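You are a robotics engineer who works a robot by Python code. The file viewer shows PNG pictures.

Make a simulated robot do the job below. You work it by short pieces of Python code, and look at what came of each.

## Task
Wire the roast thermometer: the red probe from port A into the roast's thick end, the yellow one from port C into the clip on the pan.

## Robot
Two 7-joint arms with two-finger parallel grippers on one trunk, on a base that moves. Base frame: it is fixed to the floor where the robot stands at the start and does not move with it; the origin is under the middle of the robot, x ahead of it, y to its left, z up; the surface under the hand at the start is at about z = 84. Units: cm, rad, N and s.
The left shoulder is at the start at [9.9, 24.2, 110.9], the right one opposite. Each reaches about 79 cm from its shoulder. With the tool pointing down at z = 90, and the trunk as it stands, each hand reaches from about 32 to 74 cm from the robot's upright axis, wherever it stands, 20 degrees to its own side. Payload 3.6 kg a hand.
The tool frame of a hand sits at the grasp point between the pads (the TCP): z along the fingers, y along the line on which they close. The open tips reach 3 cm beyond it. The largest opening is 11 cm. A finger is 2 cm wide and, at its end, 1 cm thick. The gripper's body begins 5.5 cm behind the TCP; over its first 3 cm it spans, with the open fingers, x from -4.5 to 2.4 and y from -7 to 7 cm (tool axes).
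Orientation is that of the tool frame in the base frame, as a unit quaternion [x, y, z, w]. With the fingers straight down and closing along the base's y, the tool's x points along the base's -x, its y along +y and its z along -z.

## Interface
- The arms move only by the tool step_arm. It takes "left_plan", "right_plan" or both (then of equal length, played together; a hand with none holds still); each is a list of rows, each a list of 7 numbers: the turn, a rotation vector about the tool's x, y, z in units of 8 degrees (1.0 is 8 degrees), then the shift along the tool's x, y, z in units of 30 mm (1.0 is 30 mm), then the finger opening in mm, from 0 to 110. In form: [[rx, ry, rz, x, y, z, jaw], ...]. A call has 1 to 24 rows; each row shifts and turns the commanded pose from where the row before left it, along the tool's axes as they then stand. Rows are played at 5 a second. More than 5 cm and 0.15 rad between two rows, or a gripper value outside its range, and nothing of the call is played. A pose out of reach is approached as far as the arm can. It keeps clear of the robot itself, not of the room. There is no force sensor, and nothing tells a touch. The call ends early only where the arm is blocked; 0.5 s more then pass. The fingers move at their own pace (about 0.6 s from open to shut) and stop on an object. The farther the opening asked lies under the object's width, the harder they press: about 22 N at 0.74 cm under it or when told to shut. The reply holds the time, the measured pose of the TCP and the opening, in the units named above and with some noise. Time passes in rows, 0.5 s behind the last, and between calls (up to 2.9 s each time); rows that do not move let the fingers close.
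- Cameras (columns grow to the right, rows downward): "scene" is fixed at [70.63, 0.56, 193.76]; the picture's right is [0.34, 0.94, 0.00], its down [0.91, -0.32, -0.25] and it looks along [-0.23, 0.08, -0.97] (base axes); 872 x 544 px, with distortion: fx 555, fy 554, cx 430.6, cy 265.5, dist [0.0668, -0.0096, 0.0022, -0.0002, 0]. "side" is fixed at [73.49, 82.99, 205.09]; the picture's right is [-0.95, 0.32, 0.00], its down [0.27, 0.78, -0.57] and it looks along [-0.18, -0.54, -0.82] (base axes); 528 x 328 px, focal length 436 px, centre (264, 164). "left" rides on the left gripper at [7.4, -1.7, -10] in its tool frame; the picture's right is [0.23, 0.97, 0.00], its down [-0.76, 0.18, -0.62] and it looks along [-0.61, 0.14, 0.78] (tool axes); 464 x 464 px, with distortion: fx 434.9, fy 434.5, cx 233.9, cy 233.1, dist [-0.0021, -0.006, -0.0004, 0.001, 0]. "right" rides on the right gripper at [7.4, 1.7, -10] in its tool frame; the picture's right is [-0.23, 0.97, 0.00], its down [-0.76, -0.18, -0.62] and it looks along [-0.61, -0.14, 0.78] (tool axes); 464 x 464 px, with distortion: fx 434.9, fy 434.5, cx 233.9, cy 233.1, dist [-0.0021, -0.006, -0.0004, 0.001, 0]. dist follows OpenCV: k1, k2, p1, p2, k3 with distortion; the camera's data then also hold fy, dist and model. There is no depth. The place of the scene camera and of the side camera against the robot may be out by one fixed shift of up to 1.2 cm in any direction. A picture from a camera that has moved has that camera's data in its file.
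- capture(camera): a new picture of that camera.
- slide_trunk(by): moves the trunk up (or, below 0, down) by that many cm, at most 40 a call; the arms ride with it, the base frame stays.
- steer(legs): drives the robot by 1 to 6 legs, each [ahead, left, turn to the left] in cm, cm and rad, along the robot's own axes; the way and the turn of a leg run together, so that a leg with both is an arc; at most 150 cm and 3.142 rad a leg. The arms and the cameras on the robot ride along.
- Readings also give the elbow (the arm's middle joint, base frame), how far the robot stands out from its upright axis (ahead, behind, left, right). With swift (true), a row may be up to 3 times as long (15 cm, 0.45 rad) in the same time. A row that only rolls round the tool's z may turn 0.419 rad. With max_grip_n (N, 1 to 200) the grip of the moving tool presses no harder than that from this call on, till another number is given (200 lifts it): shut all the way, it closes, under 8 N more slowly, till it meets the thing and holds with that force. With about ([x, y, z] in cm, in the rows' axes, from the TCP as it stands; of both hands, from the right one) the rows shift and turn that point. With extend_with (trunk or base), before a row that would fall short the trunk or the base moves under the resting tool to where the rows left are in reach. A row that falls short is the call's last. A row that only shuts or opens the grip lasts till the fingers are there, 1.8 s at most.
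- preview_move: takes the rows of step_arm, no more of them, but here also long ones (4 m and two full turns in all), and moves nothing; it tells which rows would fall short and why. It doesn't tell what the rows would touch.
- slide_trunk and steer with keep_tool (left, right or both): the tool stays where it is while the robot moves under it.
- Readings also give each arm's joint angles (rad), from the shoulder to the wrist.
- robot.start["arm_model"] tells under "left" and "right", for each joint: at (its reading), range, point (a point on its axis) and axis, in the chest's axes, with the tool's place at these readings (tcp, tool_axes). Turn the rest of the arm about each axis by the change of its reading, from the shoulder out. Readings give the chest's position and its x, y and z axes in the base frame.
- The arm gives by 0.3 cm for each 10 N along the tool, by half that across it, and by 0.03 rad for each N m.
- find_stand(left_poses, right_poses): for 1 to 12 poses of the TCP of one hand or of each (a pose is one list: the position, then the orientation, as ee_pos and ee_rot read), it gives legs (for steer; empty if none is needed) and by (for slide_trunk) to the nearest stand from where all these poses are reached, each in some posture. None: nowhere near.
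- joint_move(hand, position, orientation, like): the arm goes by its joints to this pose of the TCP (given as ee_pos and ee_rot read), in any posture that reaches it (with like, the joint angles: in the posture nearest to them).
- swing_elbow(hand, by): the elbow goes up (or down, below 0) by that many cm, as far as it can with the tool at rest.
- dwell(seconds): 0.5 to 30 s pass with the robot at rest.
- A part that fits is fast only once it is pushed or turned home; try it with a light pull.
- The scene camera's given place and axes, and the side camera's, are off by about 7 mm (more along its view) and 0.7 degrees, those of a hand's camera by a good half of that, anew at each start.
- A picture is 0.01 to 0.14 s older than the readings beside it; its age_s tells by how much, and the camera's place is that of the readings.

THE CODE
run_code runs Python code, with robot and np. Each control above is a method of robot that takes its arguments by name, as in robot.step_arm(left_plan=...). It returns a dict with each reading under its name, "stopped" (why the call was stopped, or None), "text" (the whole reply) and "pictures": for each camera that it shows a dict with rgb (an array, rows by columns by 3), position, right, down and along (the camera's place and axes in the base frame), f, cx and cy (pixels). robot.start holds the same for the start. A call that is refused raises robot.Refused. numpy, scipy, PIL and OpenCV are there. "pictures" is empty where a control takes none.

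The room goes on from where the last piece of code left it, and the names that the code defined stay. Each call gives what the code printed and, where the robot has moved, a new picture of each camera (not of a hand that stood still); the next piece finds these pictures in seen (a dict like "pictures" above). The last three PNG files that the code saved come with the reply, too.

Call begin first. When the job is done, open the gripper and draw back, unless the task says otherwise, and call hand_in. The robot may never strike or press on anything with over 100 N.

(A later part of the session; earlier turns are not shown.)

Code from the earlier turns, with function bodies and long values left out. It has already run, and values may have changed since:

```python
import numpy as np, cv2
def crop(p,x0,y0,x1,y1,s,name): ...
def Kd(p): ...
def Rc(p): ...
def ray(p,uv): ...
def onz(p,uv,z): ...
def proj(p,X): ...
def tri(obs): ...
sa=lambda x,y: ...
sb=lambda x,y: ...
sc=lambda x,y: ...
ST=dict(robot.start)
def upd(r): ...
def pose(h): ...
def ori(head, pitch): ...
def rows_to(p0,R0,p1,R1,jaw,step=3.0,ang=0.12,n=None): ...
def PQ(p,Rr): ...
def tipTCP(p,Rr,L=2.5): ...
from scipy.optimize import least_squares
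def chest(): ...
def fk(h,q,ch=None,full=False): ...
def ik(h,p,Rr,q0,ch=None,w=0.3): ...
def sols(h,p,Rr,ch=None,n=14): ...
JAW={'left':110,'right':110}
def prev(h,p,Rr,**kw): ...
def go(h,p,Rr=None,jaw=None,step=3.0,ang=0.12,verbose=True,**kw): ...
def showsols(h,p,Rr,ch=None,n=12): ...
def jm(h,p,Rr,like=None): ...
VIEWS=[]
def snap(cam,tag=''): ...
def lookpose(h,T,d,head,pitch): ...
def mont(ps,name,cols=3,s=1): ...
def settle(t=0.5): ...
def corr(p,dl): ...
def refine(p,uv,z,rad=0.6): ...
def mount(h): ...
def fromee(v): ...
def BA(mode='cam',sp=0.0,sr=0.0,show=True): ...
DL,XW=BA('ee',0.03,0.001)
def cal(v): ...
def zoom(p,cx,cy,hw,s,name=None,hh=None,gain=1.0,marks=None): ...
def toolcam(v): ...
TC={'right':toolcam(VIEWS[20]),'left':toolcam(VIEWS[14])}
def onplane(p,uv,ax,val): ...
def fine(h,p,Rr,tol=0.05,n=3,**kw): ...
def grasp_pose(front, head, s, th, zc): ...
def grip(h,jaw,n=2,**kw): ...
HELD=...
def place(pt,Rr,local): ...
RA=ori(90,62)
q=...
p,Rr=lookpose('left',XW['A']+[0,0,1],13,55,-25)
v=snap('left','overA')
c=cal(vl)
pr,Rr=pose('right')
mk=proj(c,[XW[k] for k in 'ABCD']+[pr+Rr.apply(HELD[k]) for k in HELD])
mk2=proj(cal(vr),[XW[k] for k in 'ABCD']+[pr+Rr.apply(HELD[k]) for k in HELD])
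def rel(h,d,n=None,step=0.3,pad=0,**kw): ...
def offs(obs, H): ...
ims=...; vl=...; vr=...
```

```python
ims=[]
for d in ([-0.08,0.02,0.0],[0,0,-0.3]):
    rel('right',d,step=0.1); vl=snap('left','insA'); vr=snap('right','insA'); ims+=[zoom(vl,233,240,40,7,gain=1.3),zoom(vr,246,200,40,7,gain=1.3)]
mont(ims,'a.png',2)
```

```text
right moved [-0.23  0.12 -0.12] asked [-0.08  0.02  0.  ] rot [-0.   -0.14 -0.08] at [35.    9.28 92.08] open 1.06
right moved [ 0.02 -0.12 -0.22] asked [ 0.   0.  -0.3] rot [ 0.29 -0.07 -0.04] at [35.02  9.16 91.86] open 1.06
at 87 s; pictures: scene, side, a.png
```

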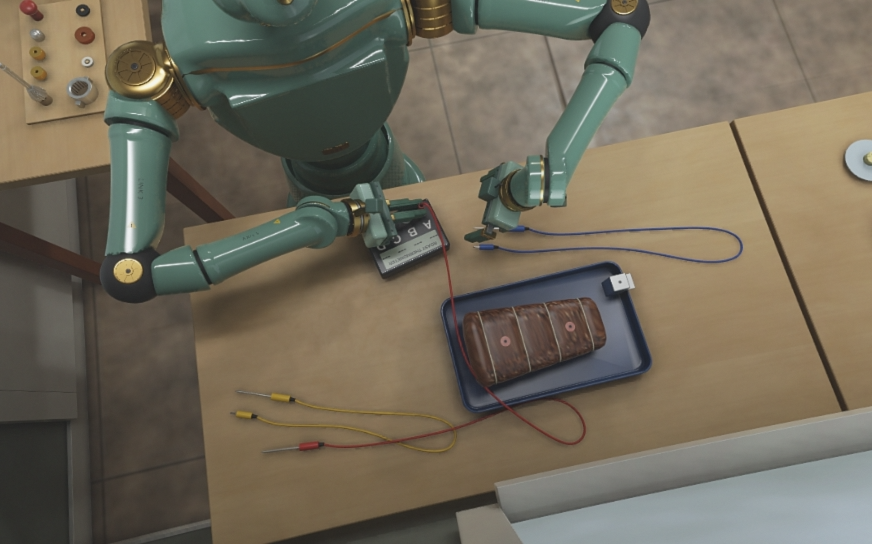

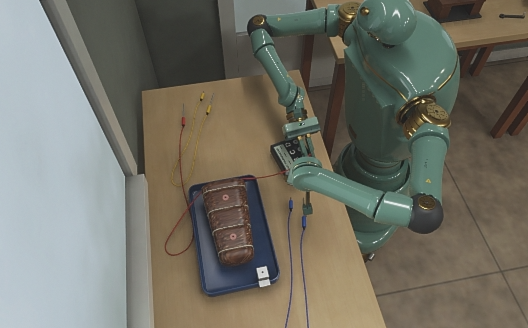

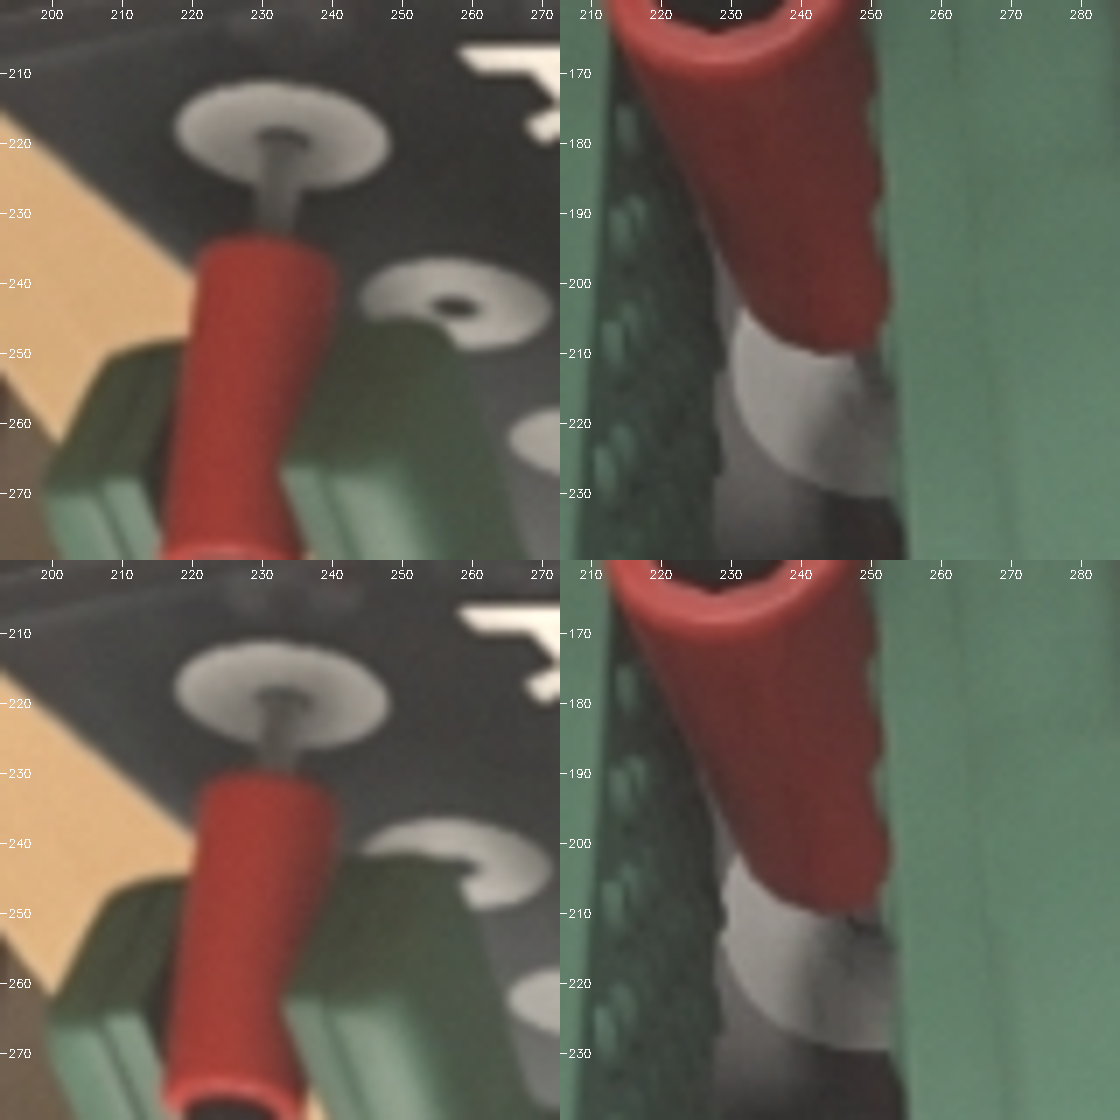

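```python
ims=[]
for d in ([0,0,-0.5],[0,0,-0.45]):
    rel('right',d,step=0.12); vl=snap('left','insA'); vr=snap('right','insA'); ims+=[zoom(vl,233,240,40,7,gain=1.3),zoom(vr,246,190,40,7,gain=1.3)]
mont(ims,'a.png',2)
```

```text
right moved [ 0.04  0.07 -0.44] asked [ 0.   0.  -0.5] rot [-0.   -0.14 -0.08] at [35.06  9.23 91.42] open 1.06
right moved [ 0.02 -0.02 -0.12] asked [ 0.    0.   -0.45] rot [ 0.36 -0.03  0.36] at [35.08  9.21 91.3 ] open 1.06
at 89 s; pictures: scene, right, side, a.png
```

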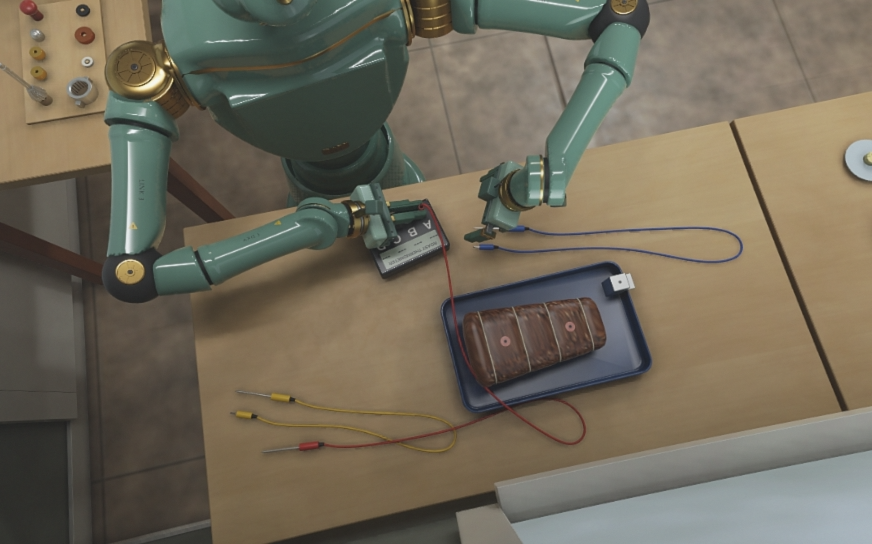

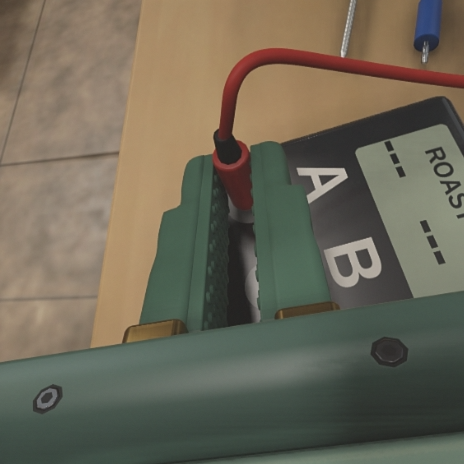

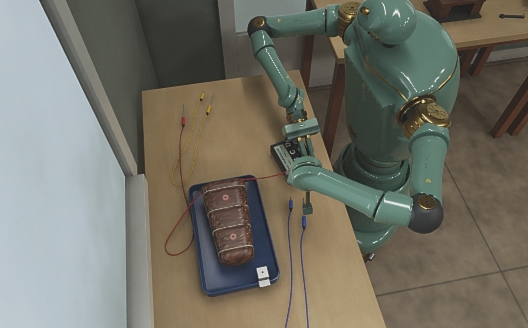

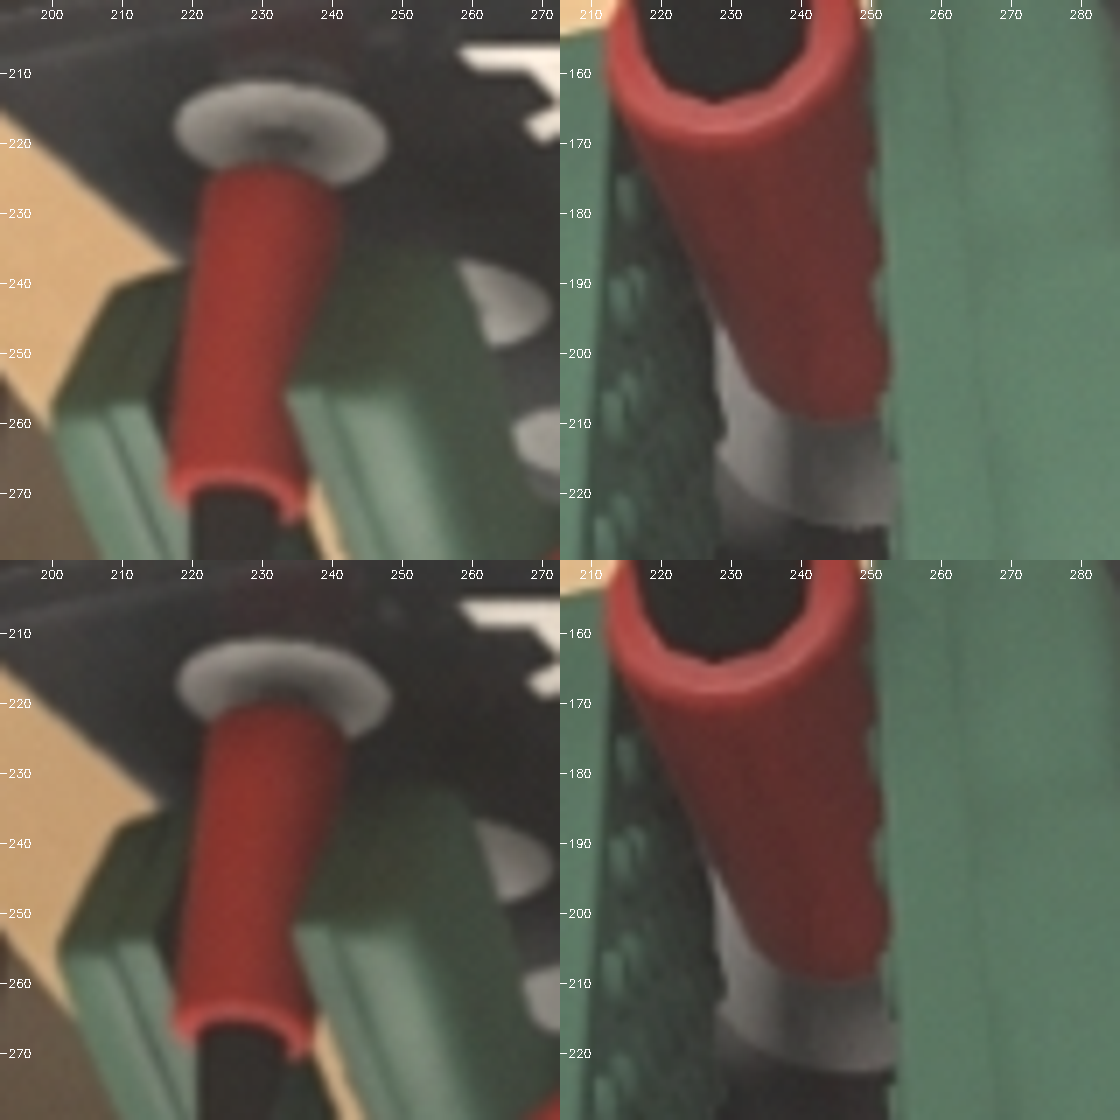

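```python
ims=[]
for d in ([0,0,-0.3],[0,0,-0.25]):
    rel('right',d,step=0.1); vl=snap('left','insA'); vr=snap('right','insA'); ims+=[zoom(vl,233,240,40,7,gain=1.3),zoom(vr,246,190,40,7,gain=1.3)]
mont(ims,'a.png',2)
```

```text
right moved [-0.04 -0.02 -0.28] asked [ 0.   0.  -0.3] rot [-0.07  0.1  -0.32] at [35.04  9.19 91.02] open 1.06
right moved [-0.02 -0.02 -0.05] asked [ 0.    0.   -0.25] rot [ 0.07 -0.15  0.1 ] at [35.02  9.17 90.97] open 1.06
at 91 s; pictures: scene, right, side, a.png
```

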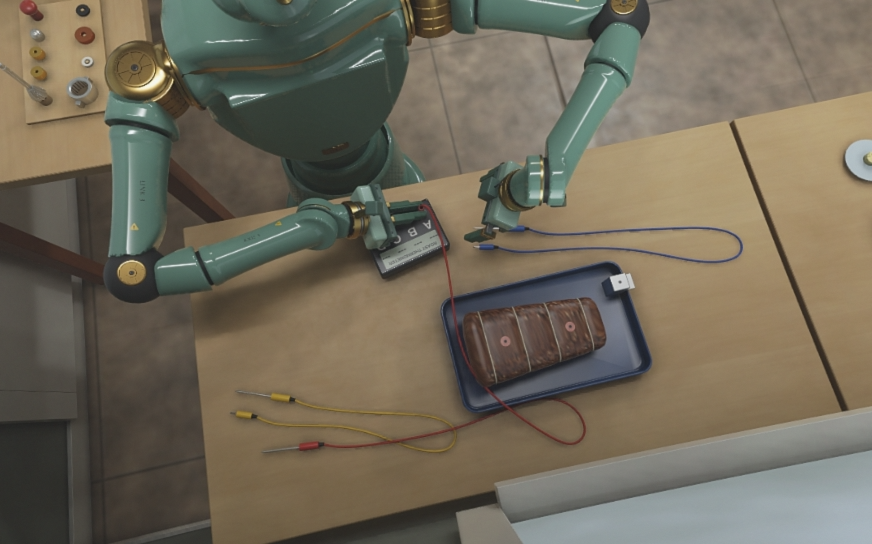

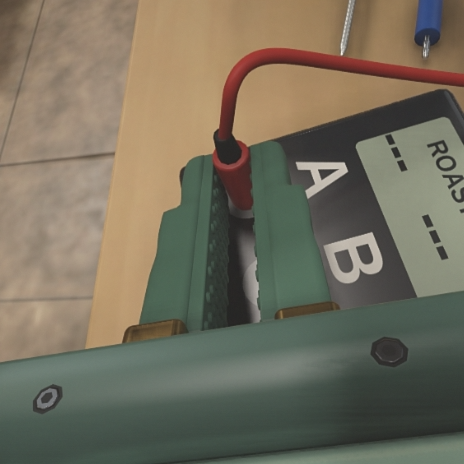

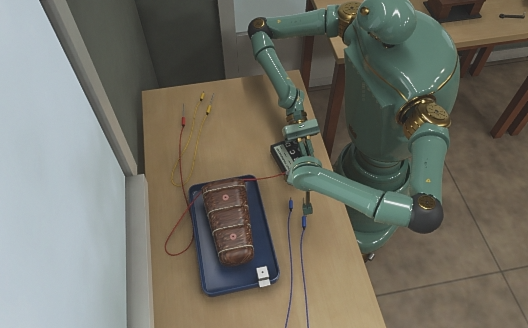

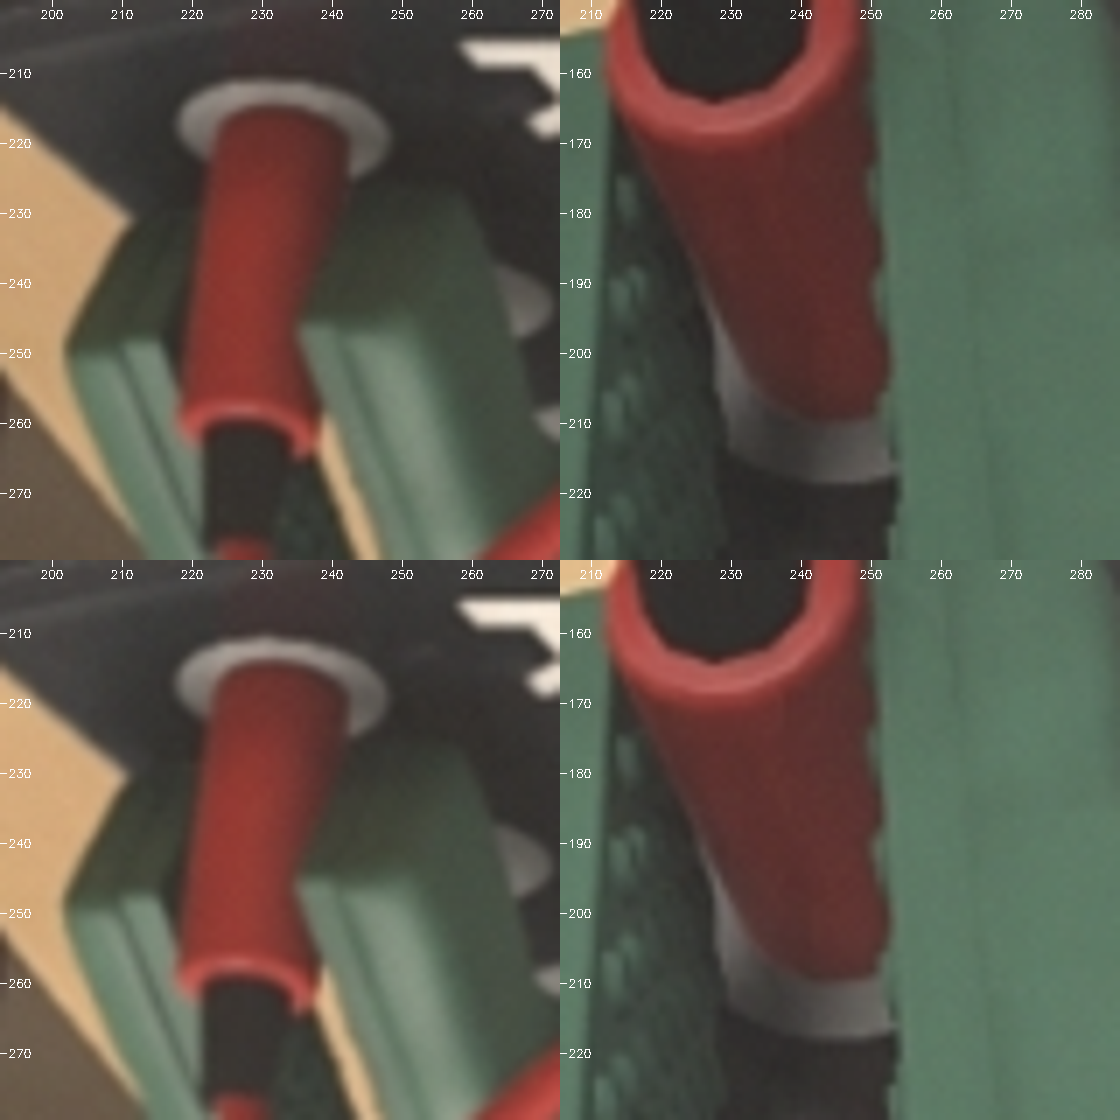

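```python
ims=[]
for d in ([0,0,0.4],[0,0,0.15]):
    rel('right',d,step=0.1); vl=snap('left','insA'); vr=snap('right','insA'); ims+=[zoom(vl,233,240,40,7,gain=1.3),zoom(vr,246,190,40,7,gain=1.3)]
mont(ims,'a.png',2)
```

```text
right moved [0.02 0.02 0.01] asked [0.  0.  0.4] rot [-0.07  0.29 -0.01] at [35.04  9.19 90.98] open 1.06
right moved [0.   0.01 0.01] asked [0.   0.   0.15] rot [-0.36  0.   -0.  ] at [35.04  9.2  90.99] open 1.06
at 93 s; pictures: scene, side, a.png
```

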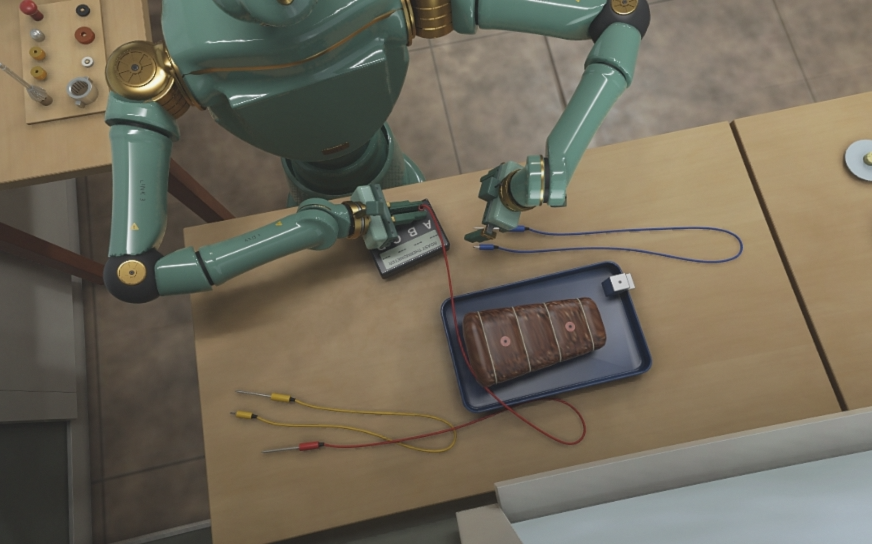

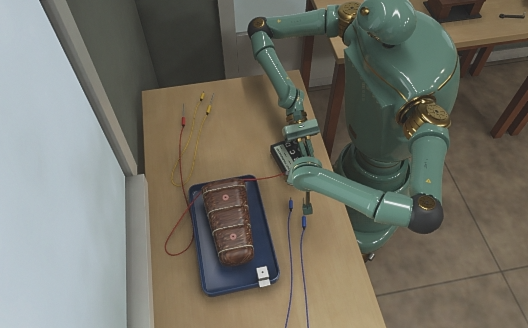

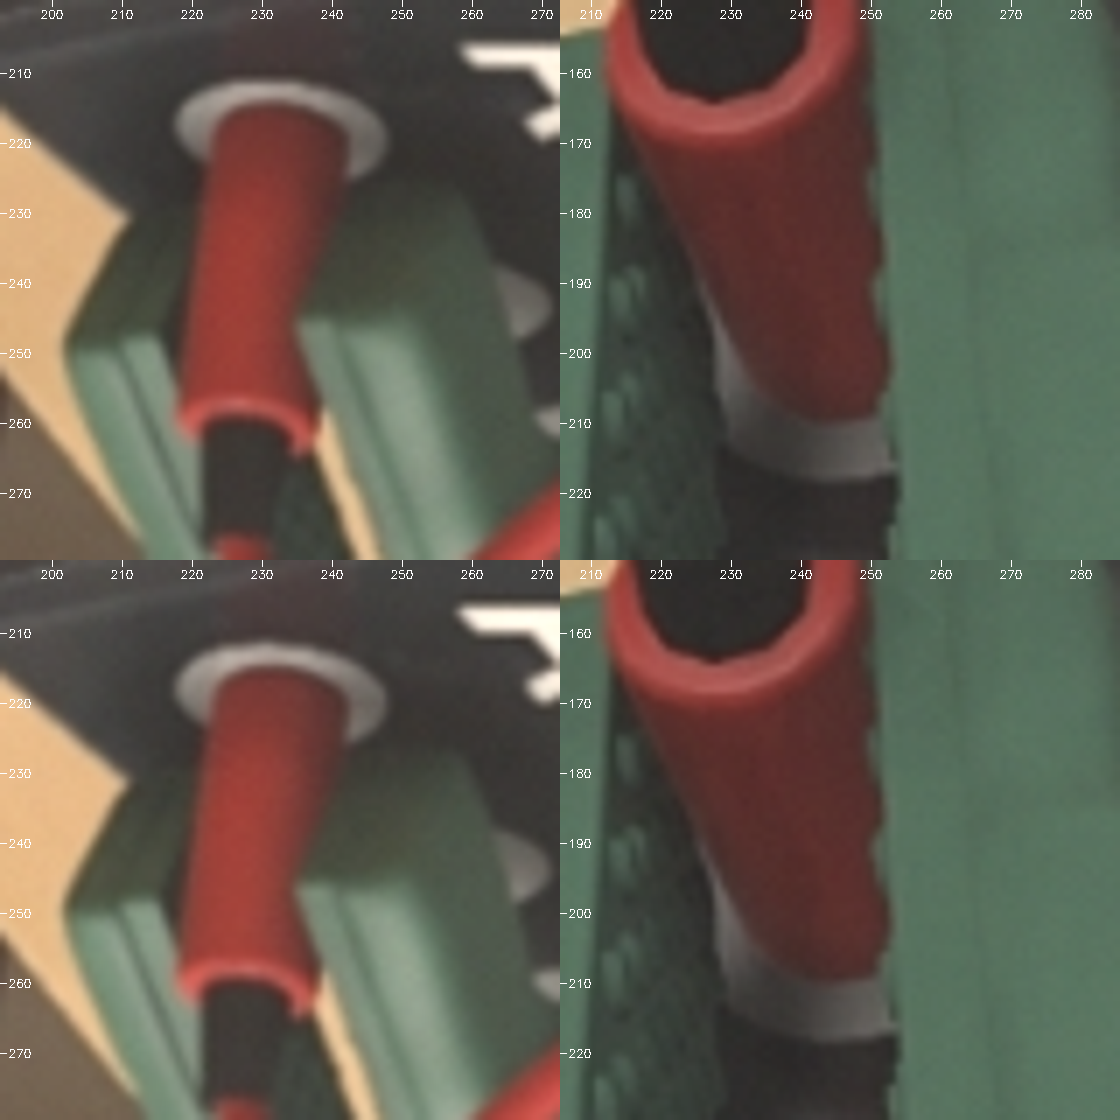

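```python
ims=[]
for d in ([0,0,0.15],):
    rel('right',d,step=0.1); vl=snap('left','insA'); vr=snap('right','insA'); ims+=[zoom(vl,233,240,40,7,gain=1.3),zoom(vr,246,190,40,7,gain=1.3)]
mont(ims,'a.png',2)
```

```text
right moved [0.01 0.01 0.01] asked [0.   0.   0.15] rot [-0.11  0.11 -0.03] at [35.05  9.21 91.  ] open 1.06
at 93 s; pictures: scene, side, a.png
```

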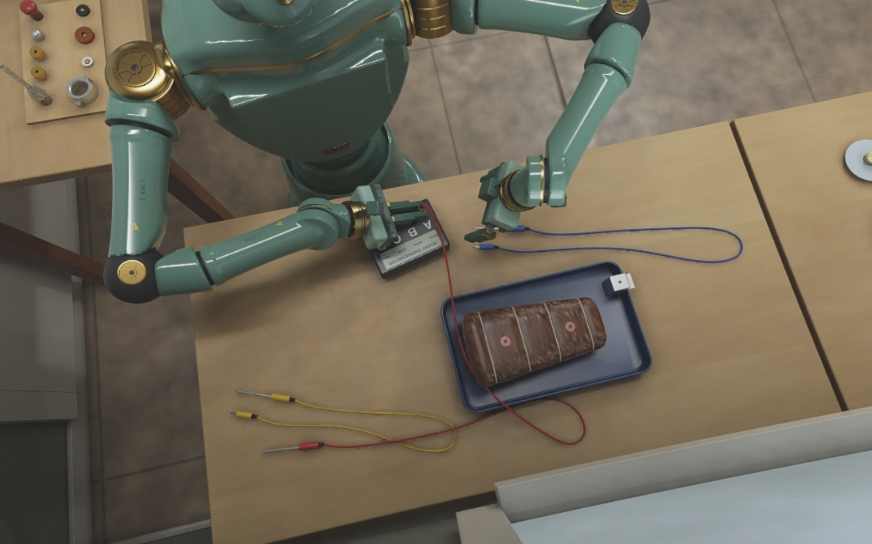

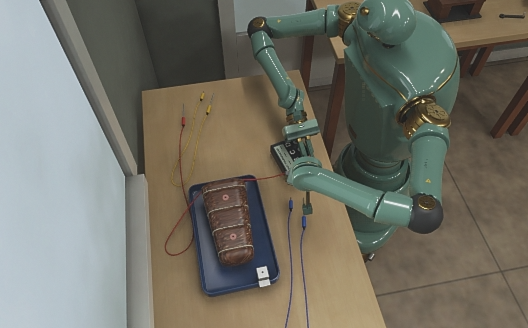

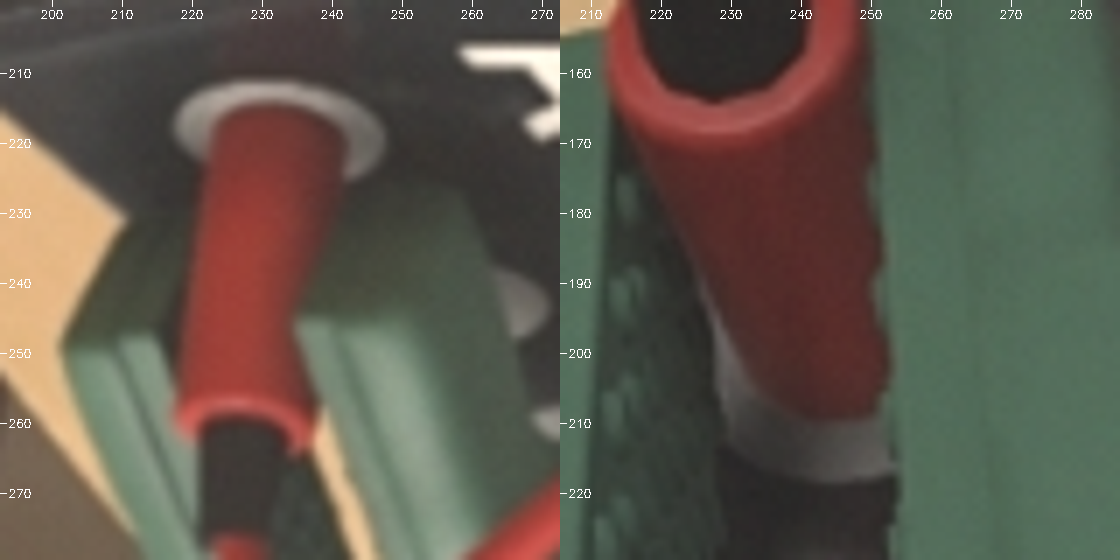

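```python
rel('right',[0,0,-0.2],step=0.1)
grip('right',30,3); vl=snap('left','relA')
p,Rr=pose('right')
r=go('right',p+[0,-6,3],Rr,step=1.0)
r=go('right',p+[4,-14,14],Rr,step=2.5)
vl2=snap('left','relA')
mont([zoom(vl,233,240,60,5,gain=1.3),zoom(vl2,233,240,60,5,gain=1.3)],'a.png',2)
```

```text
right moved [-0.01  0.01  0.01] asked [ 0.   0.  -0.2] rot [-0.22 -0.14 -0.08] at [35.04  9.22 91.01] open 1.06
right open 3.04 [35.02, 9.34, 90.88]
right at [35.01  3.25 93.93] err [-0.01 -0.09  0.05] rot err [ 0.14 -0.14 -0.08] open 3.04 q [ 1.87  0.64 -1.97  2.25 -2.17  0.21  0.34]
right at [ 38.94  -4.75 104.85] err [-0.08 -0.09 -0.03] rot err [-0.04  0.15  0.38] open 3.04 q [ 2.69  0.61 -2.57  2.22 -2.32 -0.51  1.2 ]
at 98 s; pictures: scene, right, side, a.png
```

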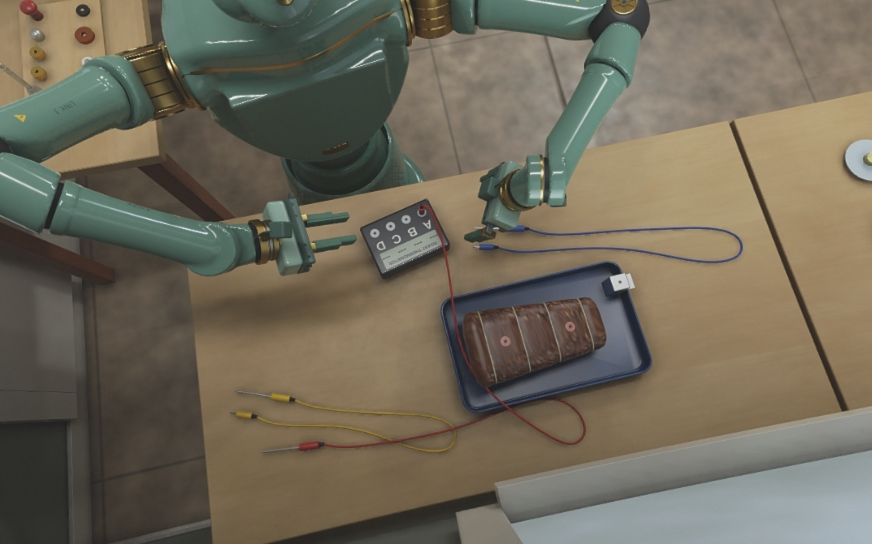

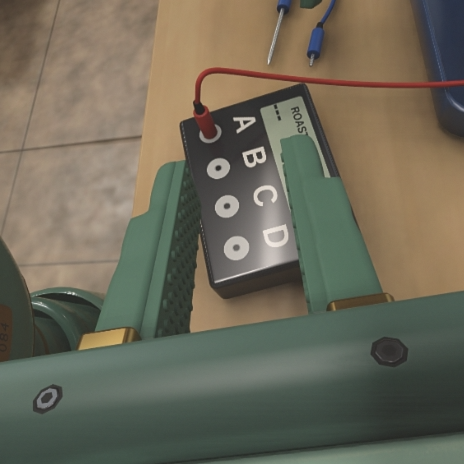

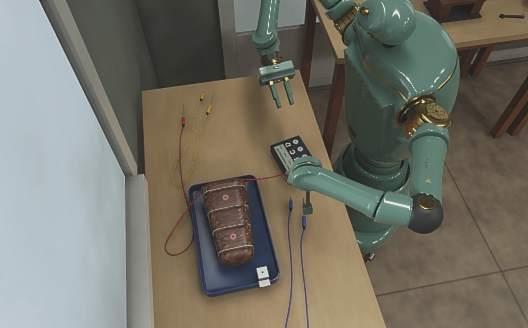

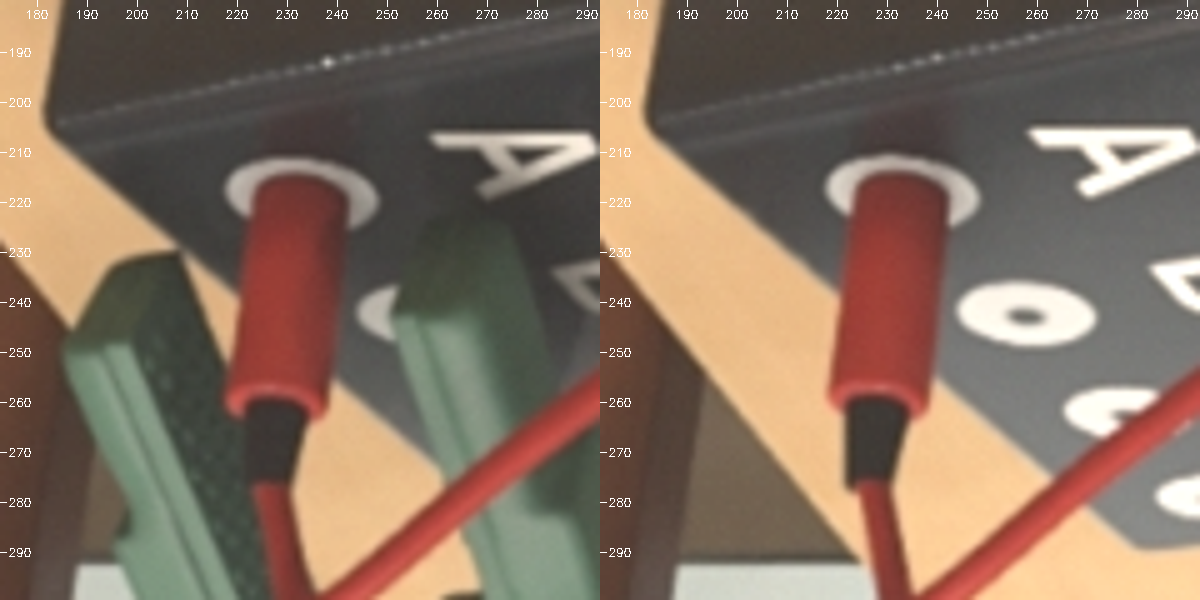

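```python
p,Rr=pose('left'); r=go('left',p+[0,6,10],Rr); r=go('left',[48,34,112],ori(30,10))
r=go('right',[46,-12,112],ori(90,62))
r=jm('right',[52,-24,110],ori(60,10),[2.4,0.8,-1.9,1.6,-1.76,1.9,-1.0])
r=upd(robot.steer(legs=[[3,0.3,0],[0,0,0.40]])); print(ST['robot x, y, heading'],ST['right_ee_pos'],ST['left_ee_pos'])
ps=[]
for (T,d,hd,pt) in [([69.5,-25,84.5],12,25,45),([69.5,-25,84.5],10,72,25)]:
    p,Rr=lookpose('right',T,d,hd,pt)
    r=go('right',p,Rr,jaw=90)
    if r.get('stopped'): break
    settle(); ps.append(snap('right','leads')); print(len(VIEWS)-1,ST['right_elbow'])
mont(ps,'a.png',2)
```

```text
left at [ 40.28  28.25 105.13] err [-0.04 -0.1   0.12] rot err [-0.21 -0.08  0.1 ] open 11.01 q [ 2.28  1.13 -1.81  1.84 -1.57  2.04  1.02]
left at [ 47.83  33.85 111.76] err [-0.17 -0.15 -0.24] rot err [ 0.53  0.05 -0.18] open 11.01 q [ 2.55  0.98 -1.95  1.71 -2.04  2.12  0.45]
right at [ 46.07 -11.98 112.  ] err [0.07 0.02 0.  ] rot err [-0.02  0.28  0.17] open 3.04 q [ 2.76  0.72 -2.57  1.87 -2.62 -0.96  1.77]
right at [ 51.97 -24.   110.05] err [-0.03  0.    0.05] rot err [-0.24  0.06 -0.03] q [ 2.37  0.78 -1.85  1.57 -1.72  1.87 -0.88] chest [5.18, -0.51, 111.52]
[0.14, -0.42, 0.421] [59.89, 0.19, 110.05] [32.9, 51.56, 111.95]
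right at [ 68.71 -26.98  96.18] err [-0.14  0.19 -0.11] rot err [ 0.04 -0.29  0.11] open 8.96 q [ 2.05  1.68 -1.85  1.88 -2.03  0.92  0.02]
54 [31.0, -47.16, 110.04]
right at [ 71.59 -23.49  94.33] err [ 0.07 -0.13  0.17] rot err [ 0.14 -0.05  0.07] open 8.96 q [ 2.03  1.26 -1.92  1.26 -1.52  1.43 -1.34]
55 [41.6, -39.92, 113.82]
at 116 s; pictures: scene, right, left, side, a.png
```

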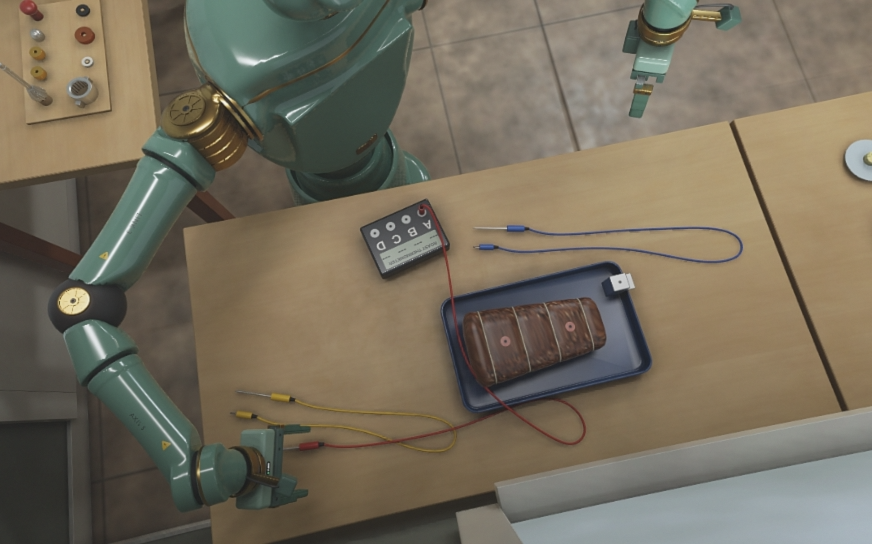

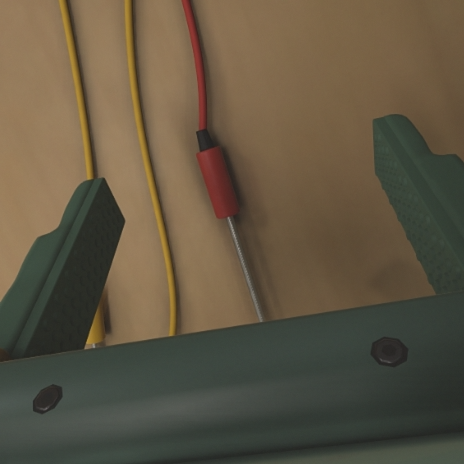

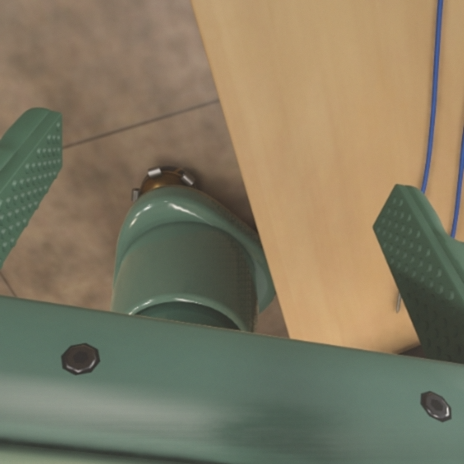

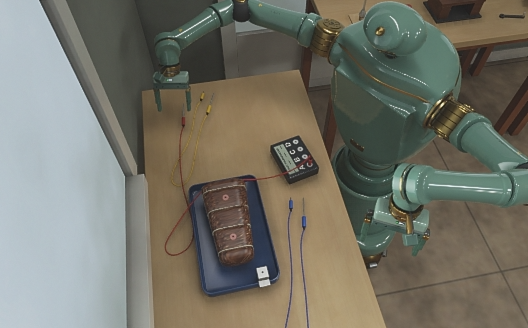

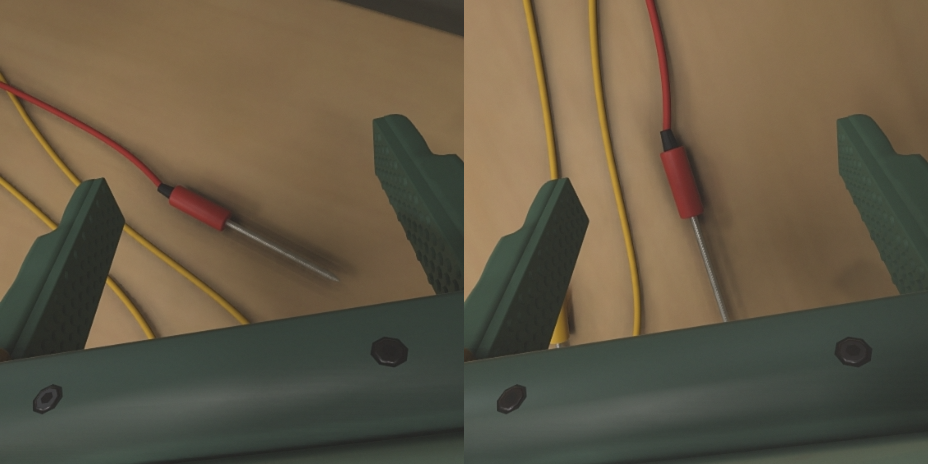

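```python
E=[[68.08,-31.18,84.5],[69.66,-24.15,84.5],[70.47,-20.7,84.5]]
a,b=cal(VIEWS[54]),cal(VIEWS[55])
print(proj(a,E),proj(b,E))
mont([zoom(a,205,210,50,6,gain=1.5,marks=proj(a,E)),zoom(a,310,260,50,6,gain=1.5,marks=proj(a,E)),zoom(b,218,180,50,6,gain=1.5,marks=proj(b,E)),zoom(b,250,285,50,6,gain=1.5,marks=proj(b,E))],'a.png',2)
```

```text
[[342.55 281.95]
 [226.71 221.64]
 [174.72 193.89]] [[267.04 333.96]
 [228.2  212.45]
 [207.9  146.67]]
at 116 s; pictures: a.png
```

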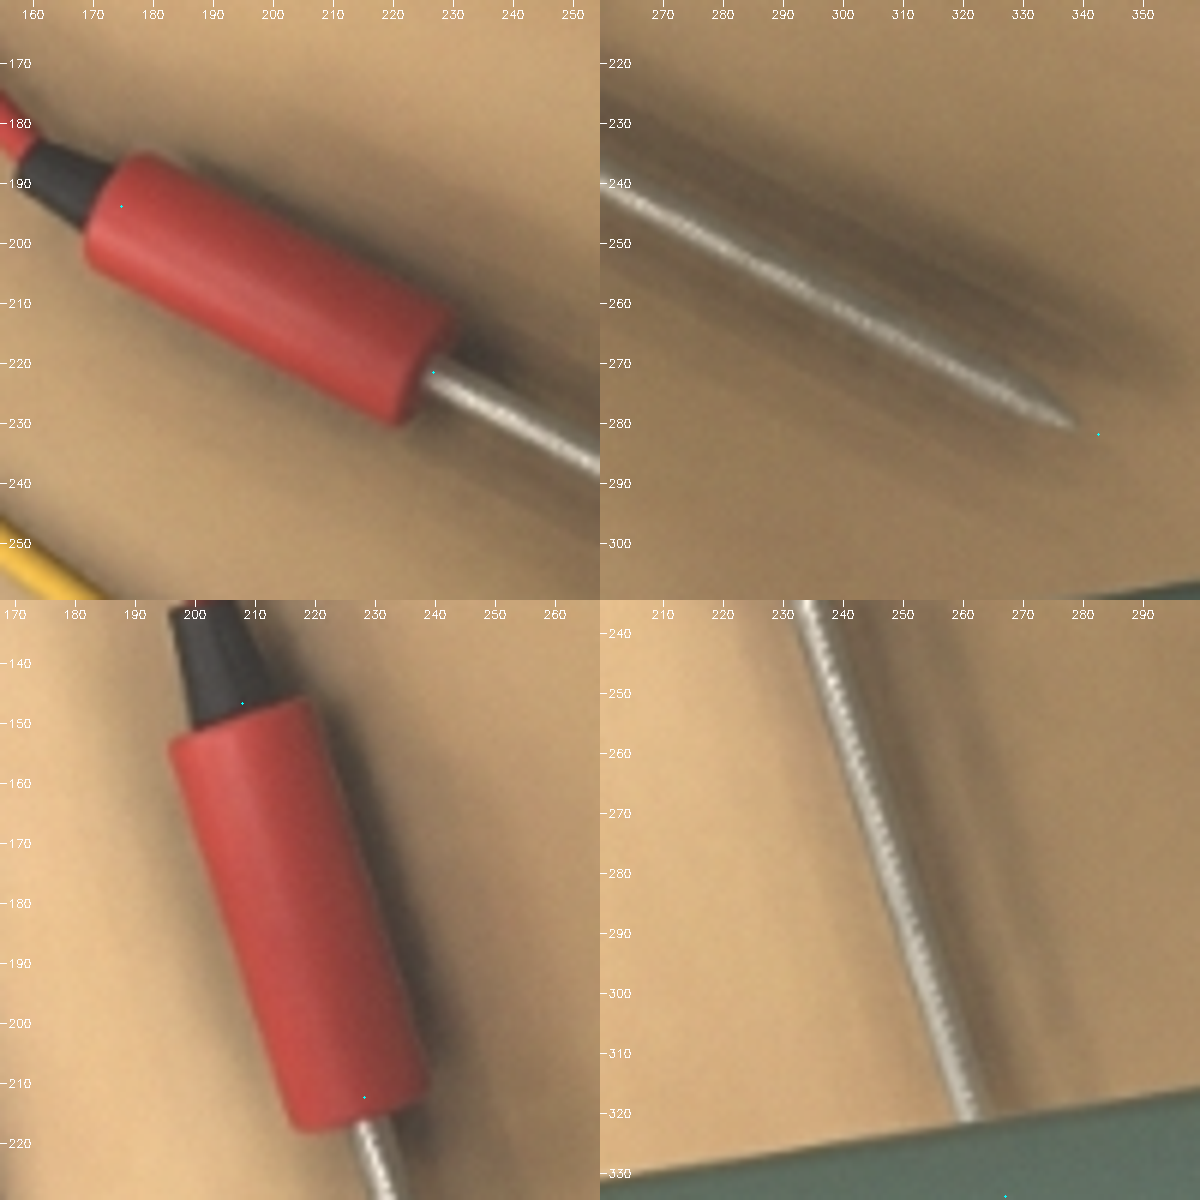

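```python
TZ=83.92
E=np.array([[68.08,-31.1,84.52],[69.64,-24.17,84.54],[70.43,-20.73,84.55]])
pg,Rg=grasp_pose(E[1],77.2,2.8,28,TZ+0.06); print(pg)
r=go('right',pg+[0.5,2,7],Rg,jaw=30)
r=fine('right',pg+[0,0,1.5],Rg,step=1.5,n=2); settle(); v=snap('right','pre')
zoom(v,232,160,90,5,'a.png',gain=1.6,marks=proj(cal(v),E))
```

```text
[ 70.38 -20.92  87.06]
right at [ 70.87 -18.85  93.87] err [-0.01  0.07 -0.19] rot err [-0.55  0.31  0.02] open 3.06 q [ 2.1   0.69 -2.23  1.07 -2.15  2.09 -1.38]
right at [ 70.24 -20.84  88.49] err [-0.14  0.08 -0.07] rot err [-0.17 -0.17 -0.03] open 3.06 n 2 q [ 2.    0.77 -2.2   1.13 -2.15  1.96 -1.27] elbow [48.97, -27.07, 114.23]
at 120 s; pictures: scene, right, side, a.png
```

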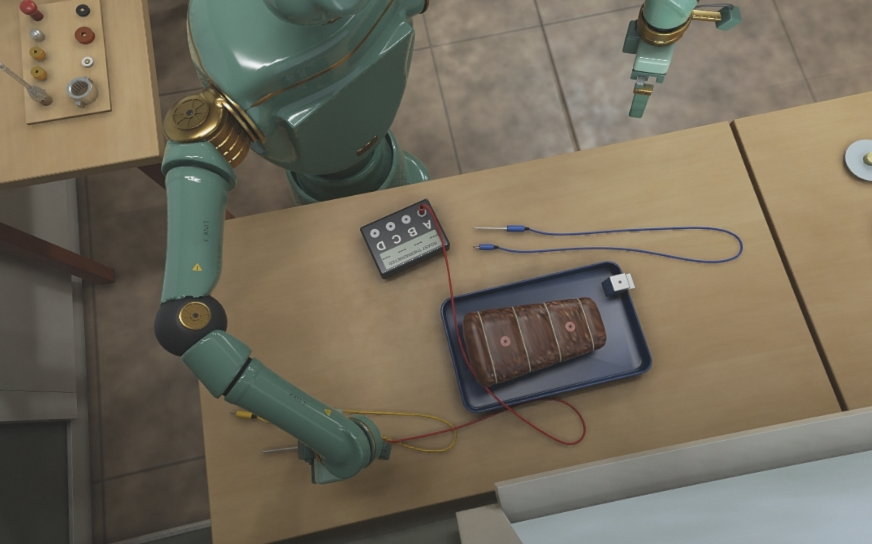

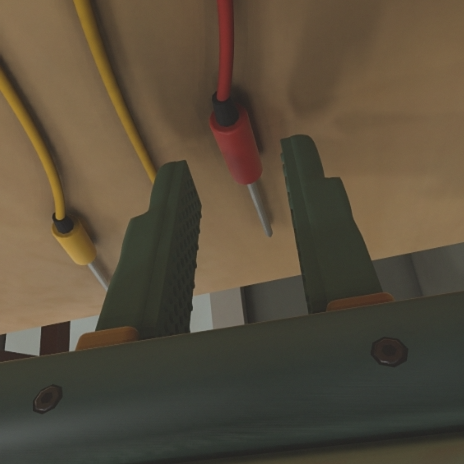

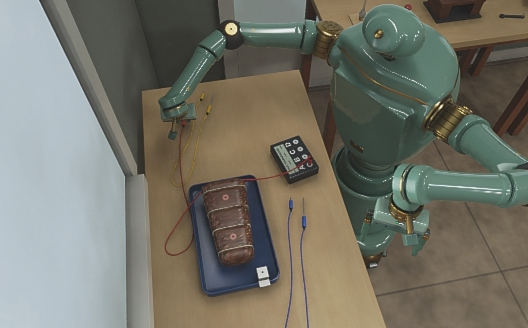

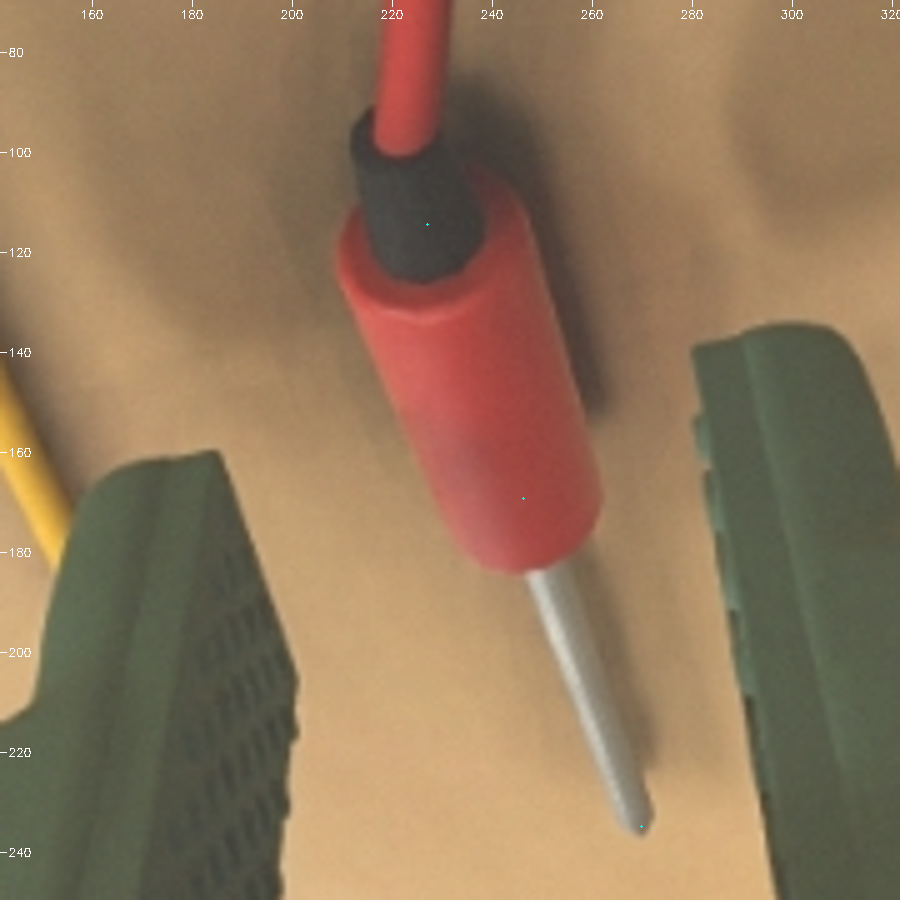

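```python
r=go('right',pg+[0,0,0.5],Rg,step=0.5); r=fine('right',pg+[0,0,0.02],Rg,step=0.3,n=2)
v0=snap('right','pre')
grip('right',17); grip('right',0,4)
v=snap('right','grasp')
p,Rr=pose('right')
HELD={k:Rr.inv().apply(e-p) for k,e in zip(['tip','front','back'],E)}; print(HELD)
r=go('right',p+[0,0,4],Rg,step=1.0); v1=snap('right','held')
mont([zoom(x,240,195,70,4,gain=1.8,marks=proj(TC['right'],list(HELD.values()))) for x in (v0,v,v1)],'a.png',3)
```

```text
right at [ 70.49 -21.05  87.77] err [ 0.11 -0.13  0.21] rot err [ 0.14 -0.21 -0.04] open 3.06 q [ 1.98  0.77 -2.19  1.11 -2.15  1.94 -1.26]
right at [ 70.37 -20.97  87.13] err [-0.01 -0.05  0.05] rot err [-0.22  0.29  0.1 ] open 3.01 n 2 q [ 1.96  0.76 -2.19  1.1  -2.15  1.94 -1.27] elbow [49.03, -26.52, 113.6]
right open 1.73 [70.41, -20.89, 87.08]
right open 1.16 [70.37, -20.85, 87.08]
{'tip': array([-8.01,  0.04,  7.26]), 'front': array([-1.77,  0.03,  3.85]), 'back': array([1.32, 0.04, 2.16])}
right at [ 70.4  -20.88  90.85] err [ 0.03 -0.03 -0.23] rot err [-0.02  0.45  0.14] open 1.16 q [ 2.06  0.76 -2.22  1.12 -2.15  2.01 -1.33]
at 125 s; pictures: scene, right, side, a.png
```

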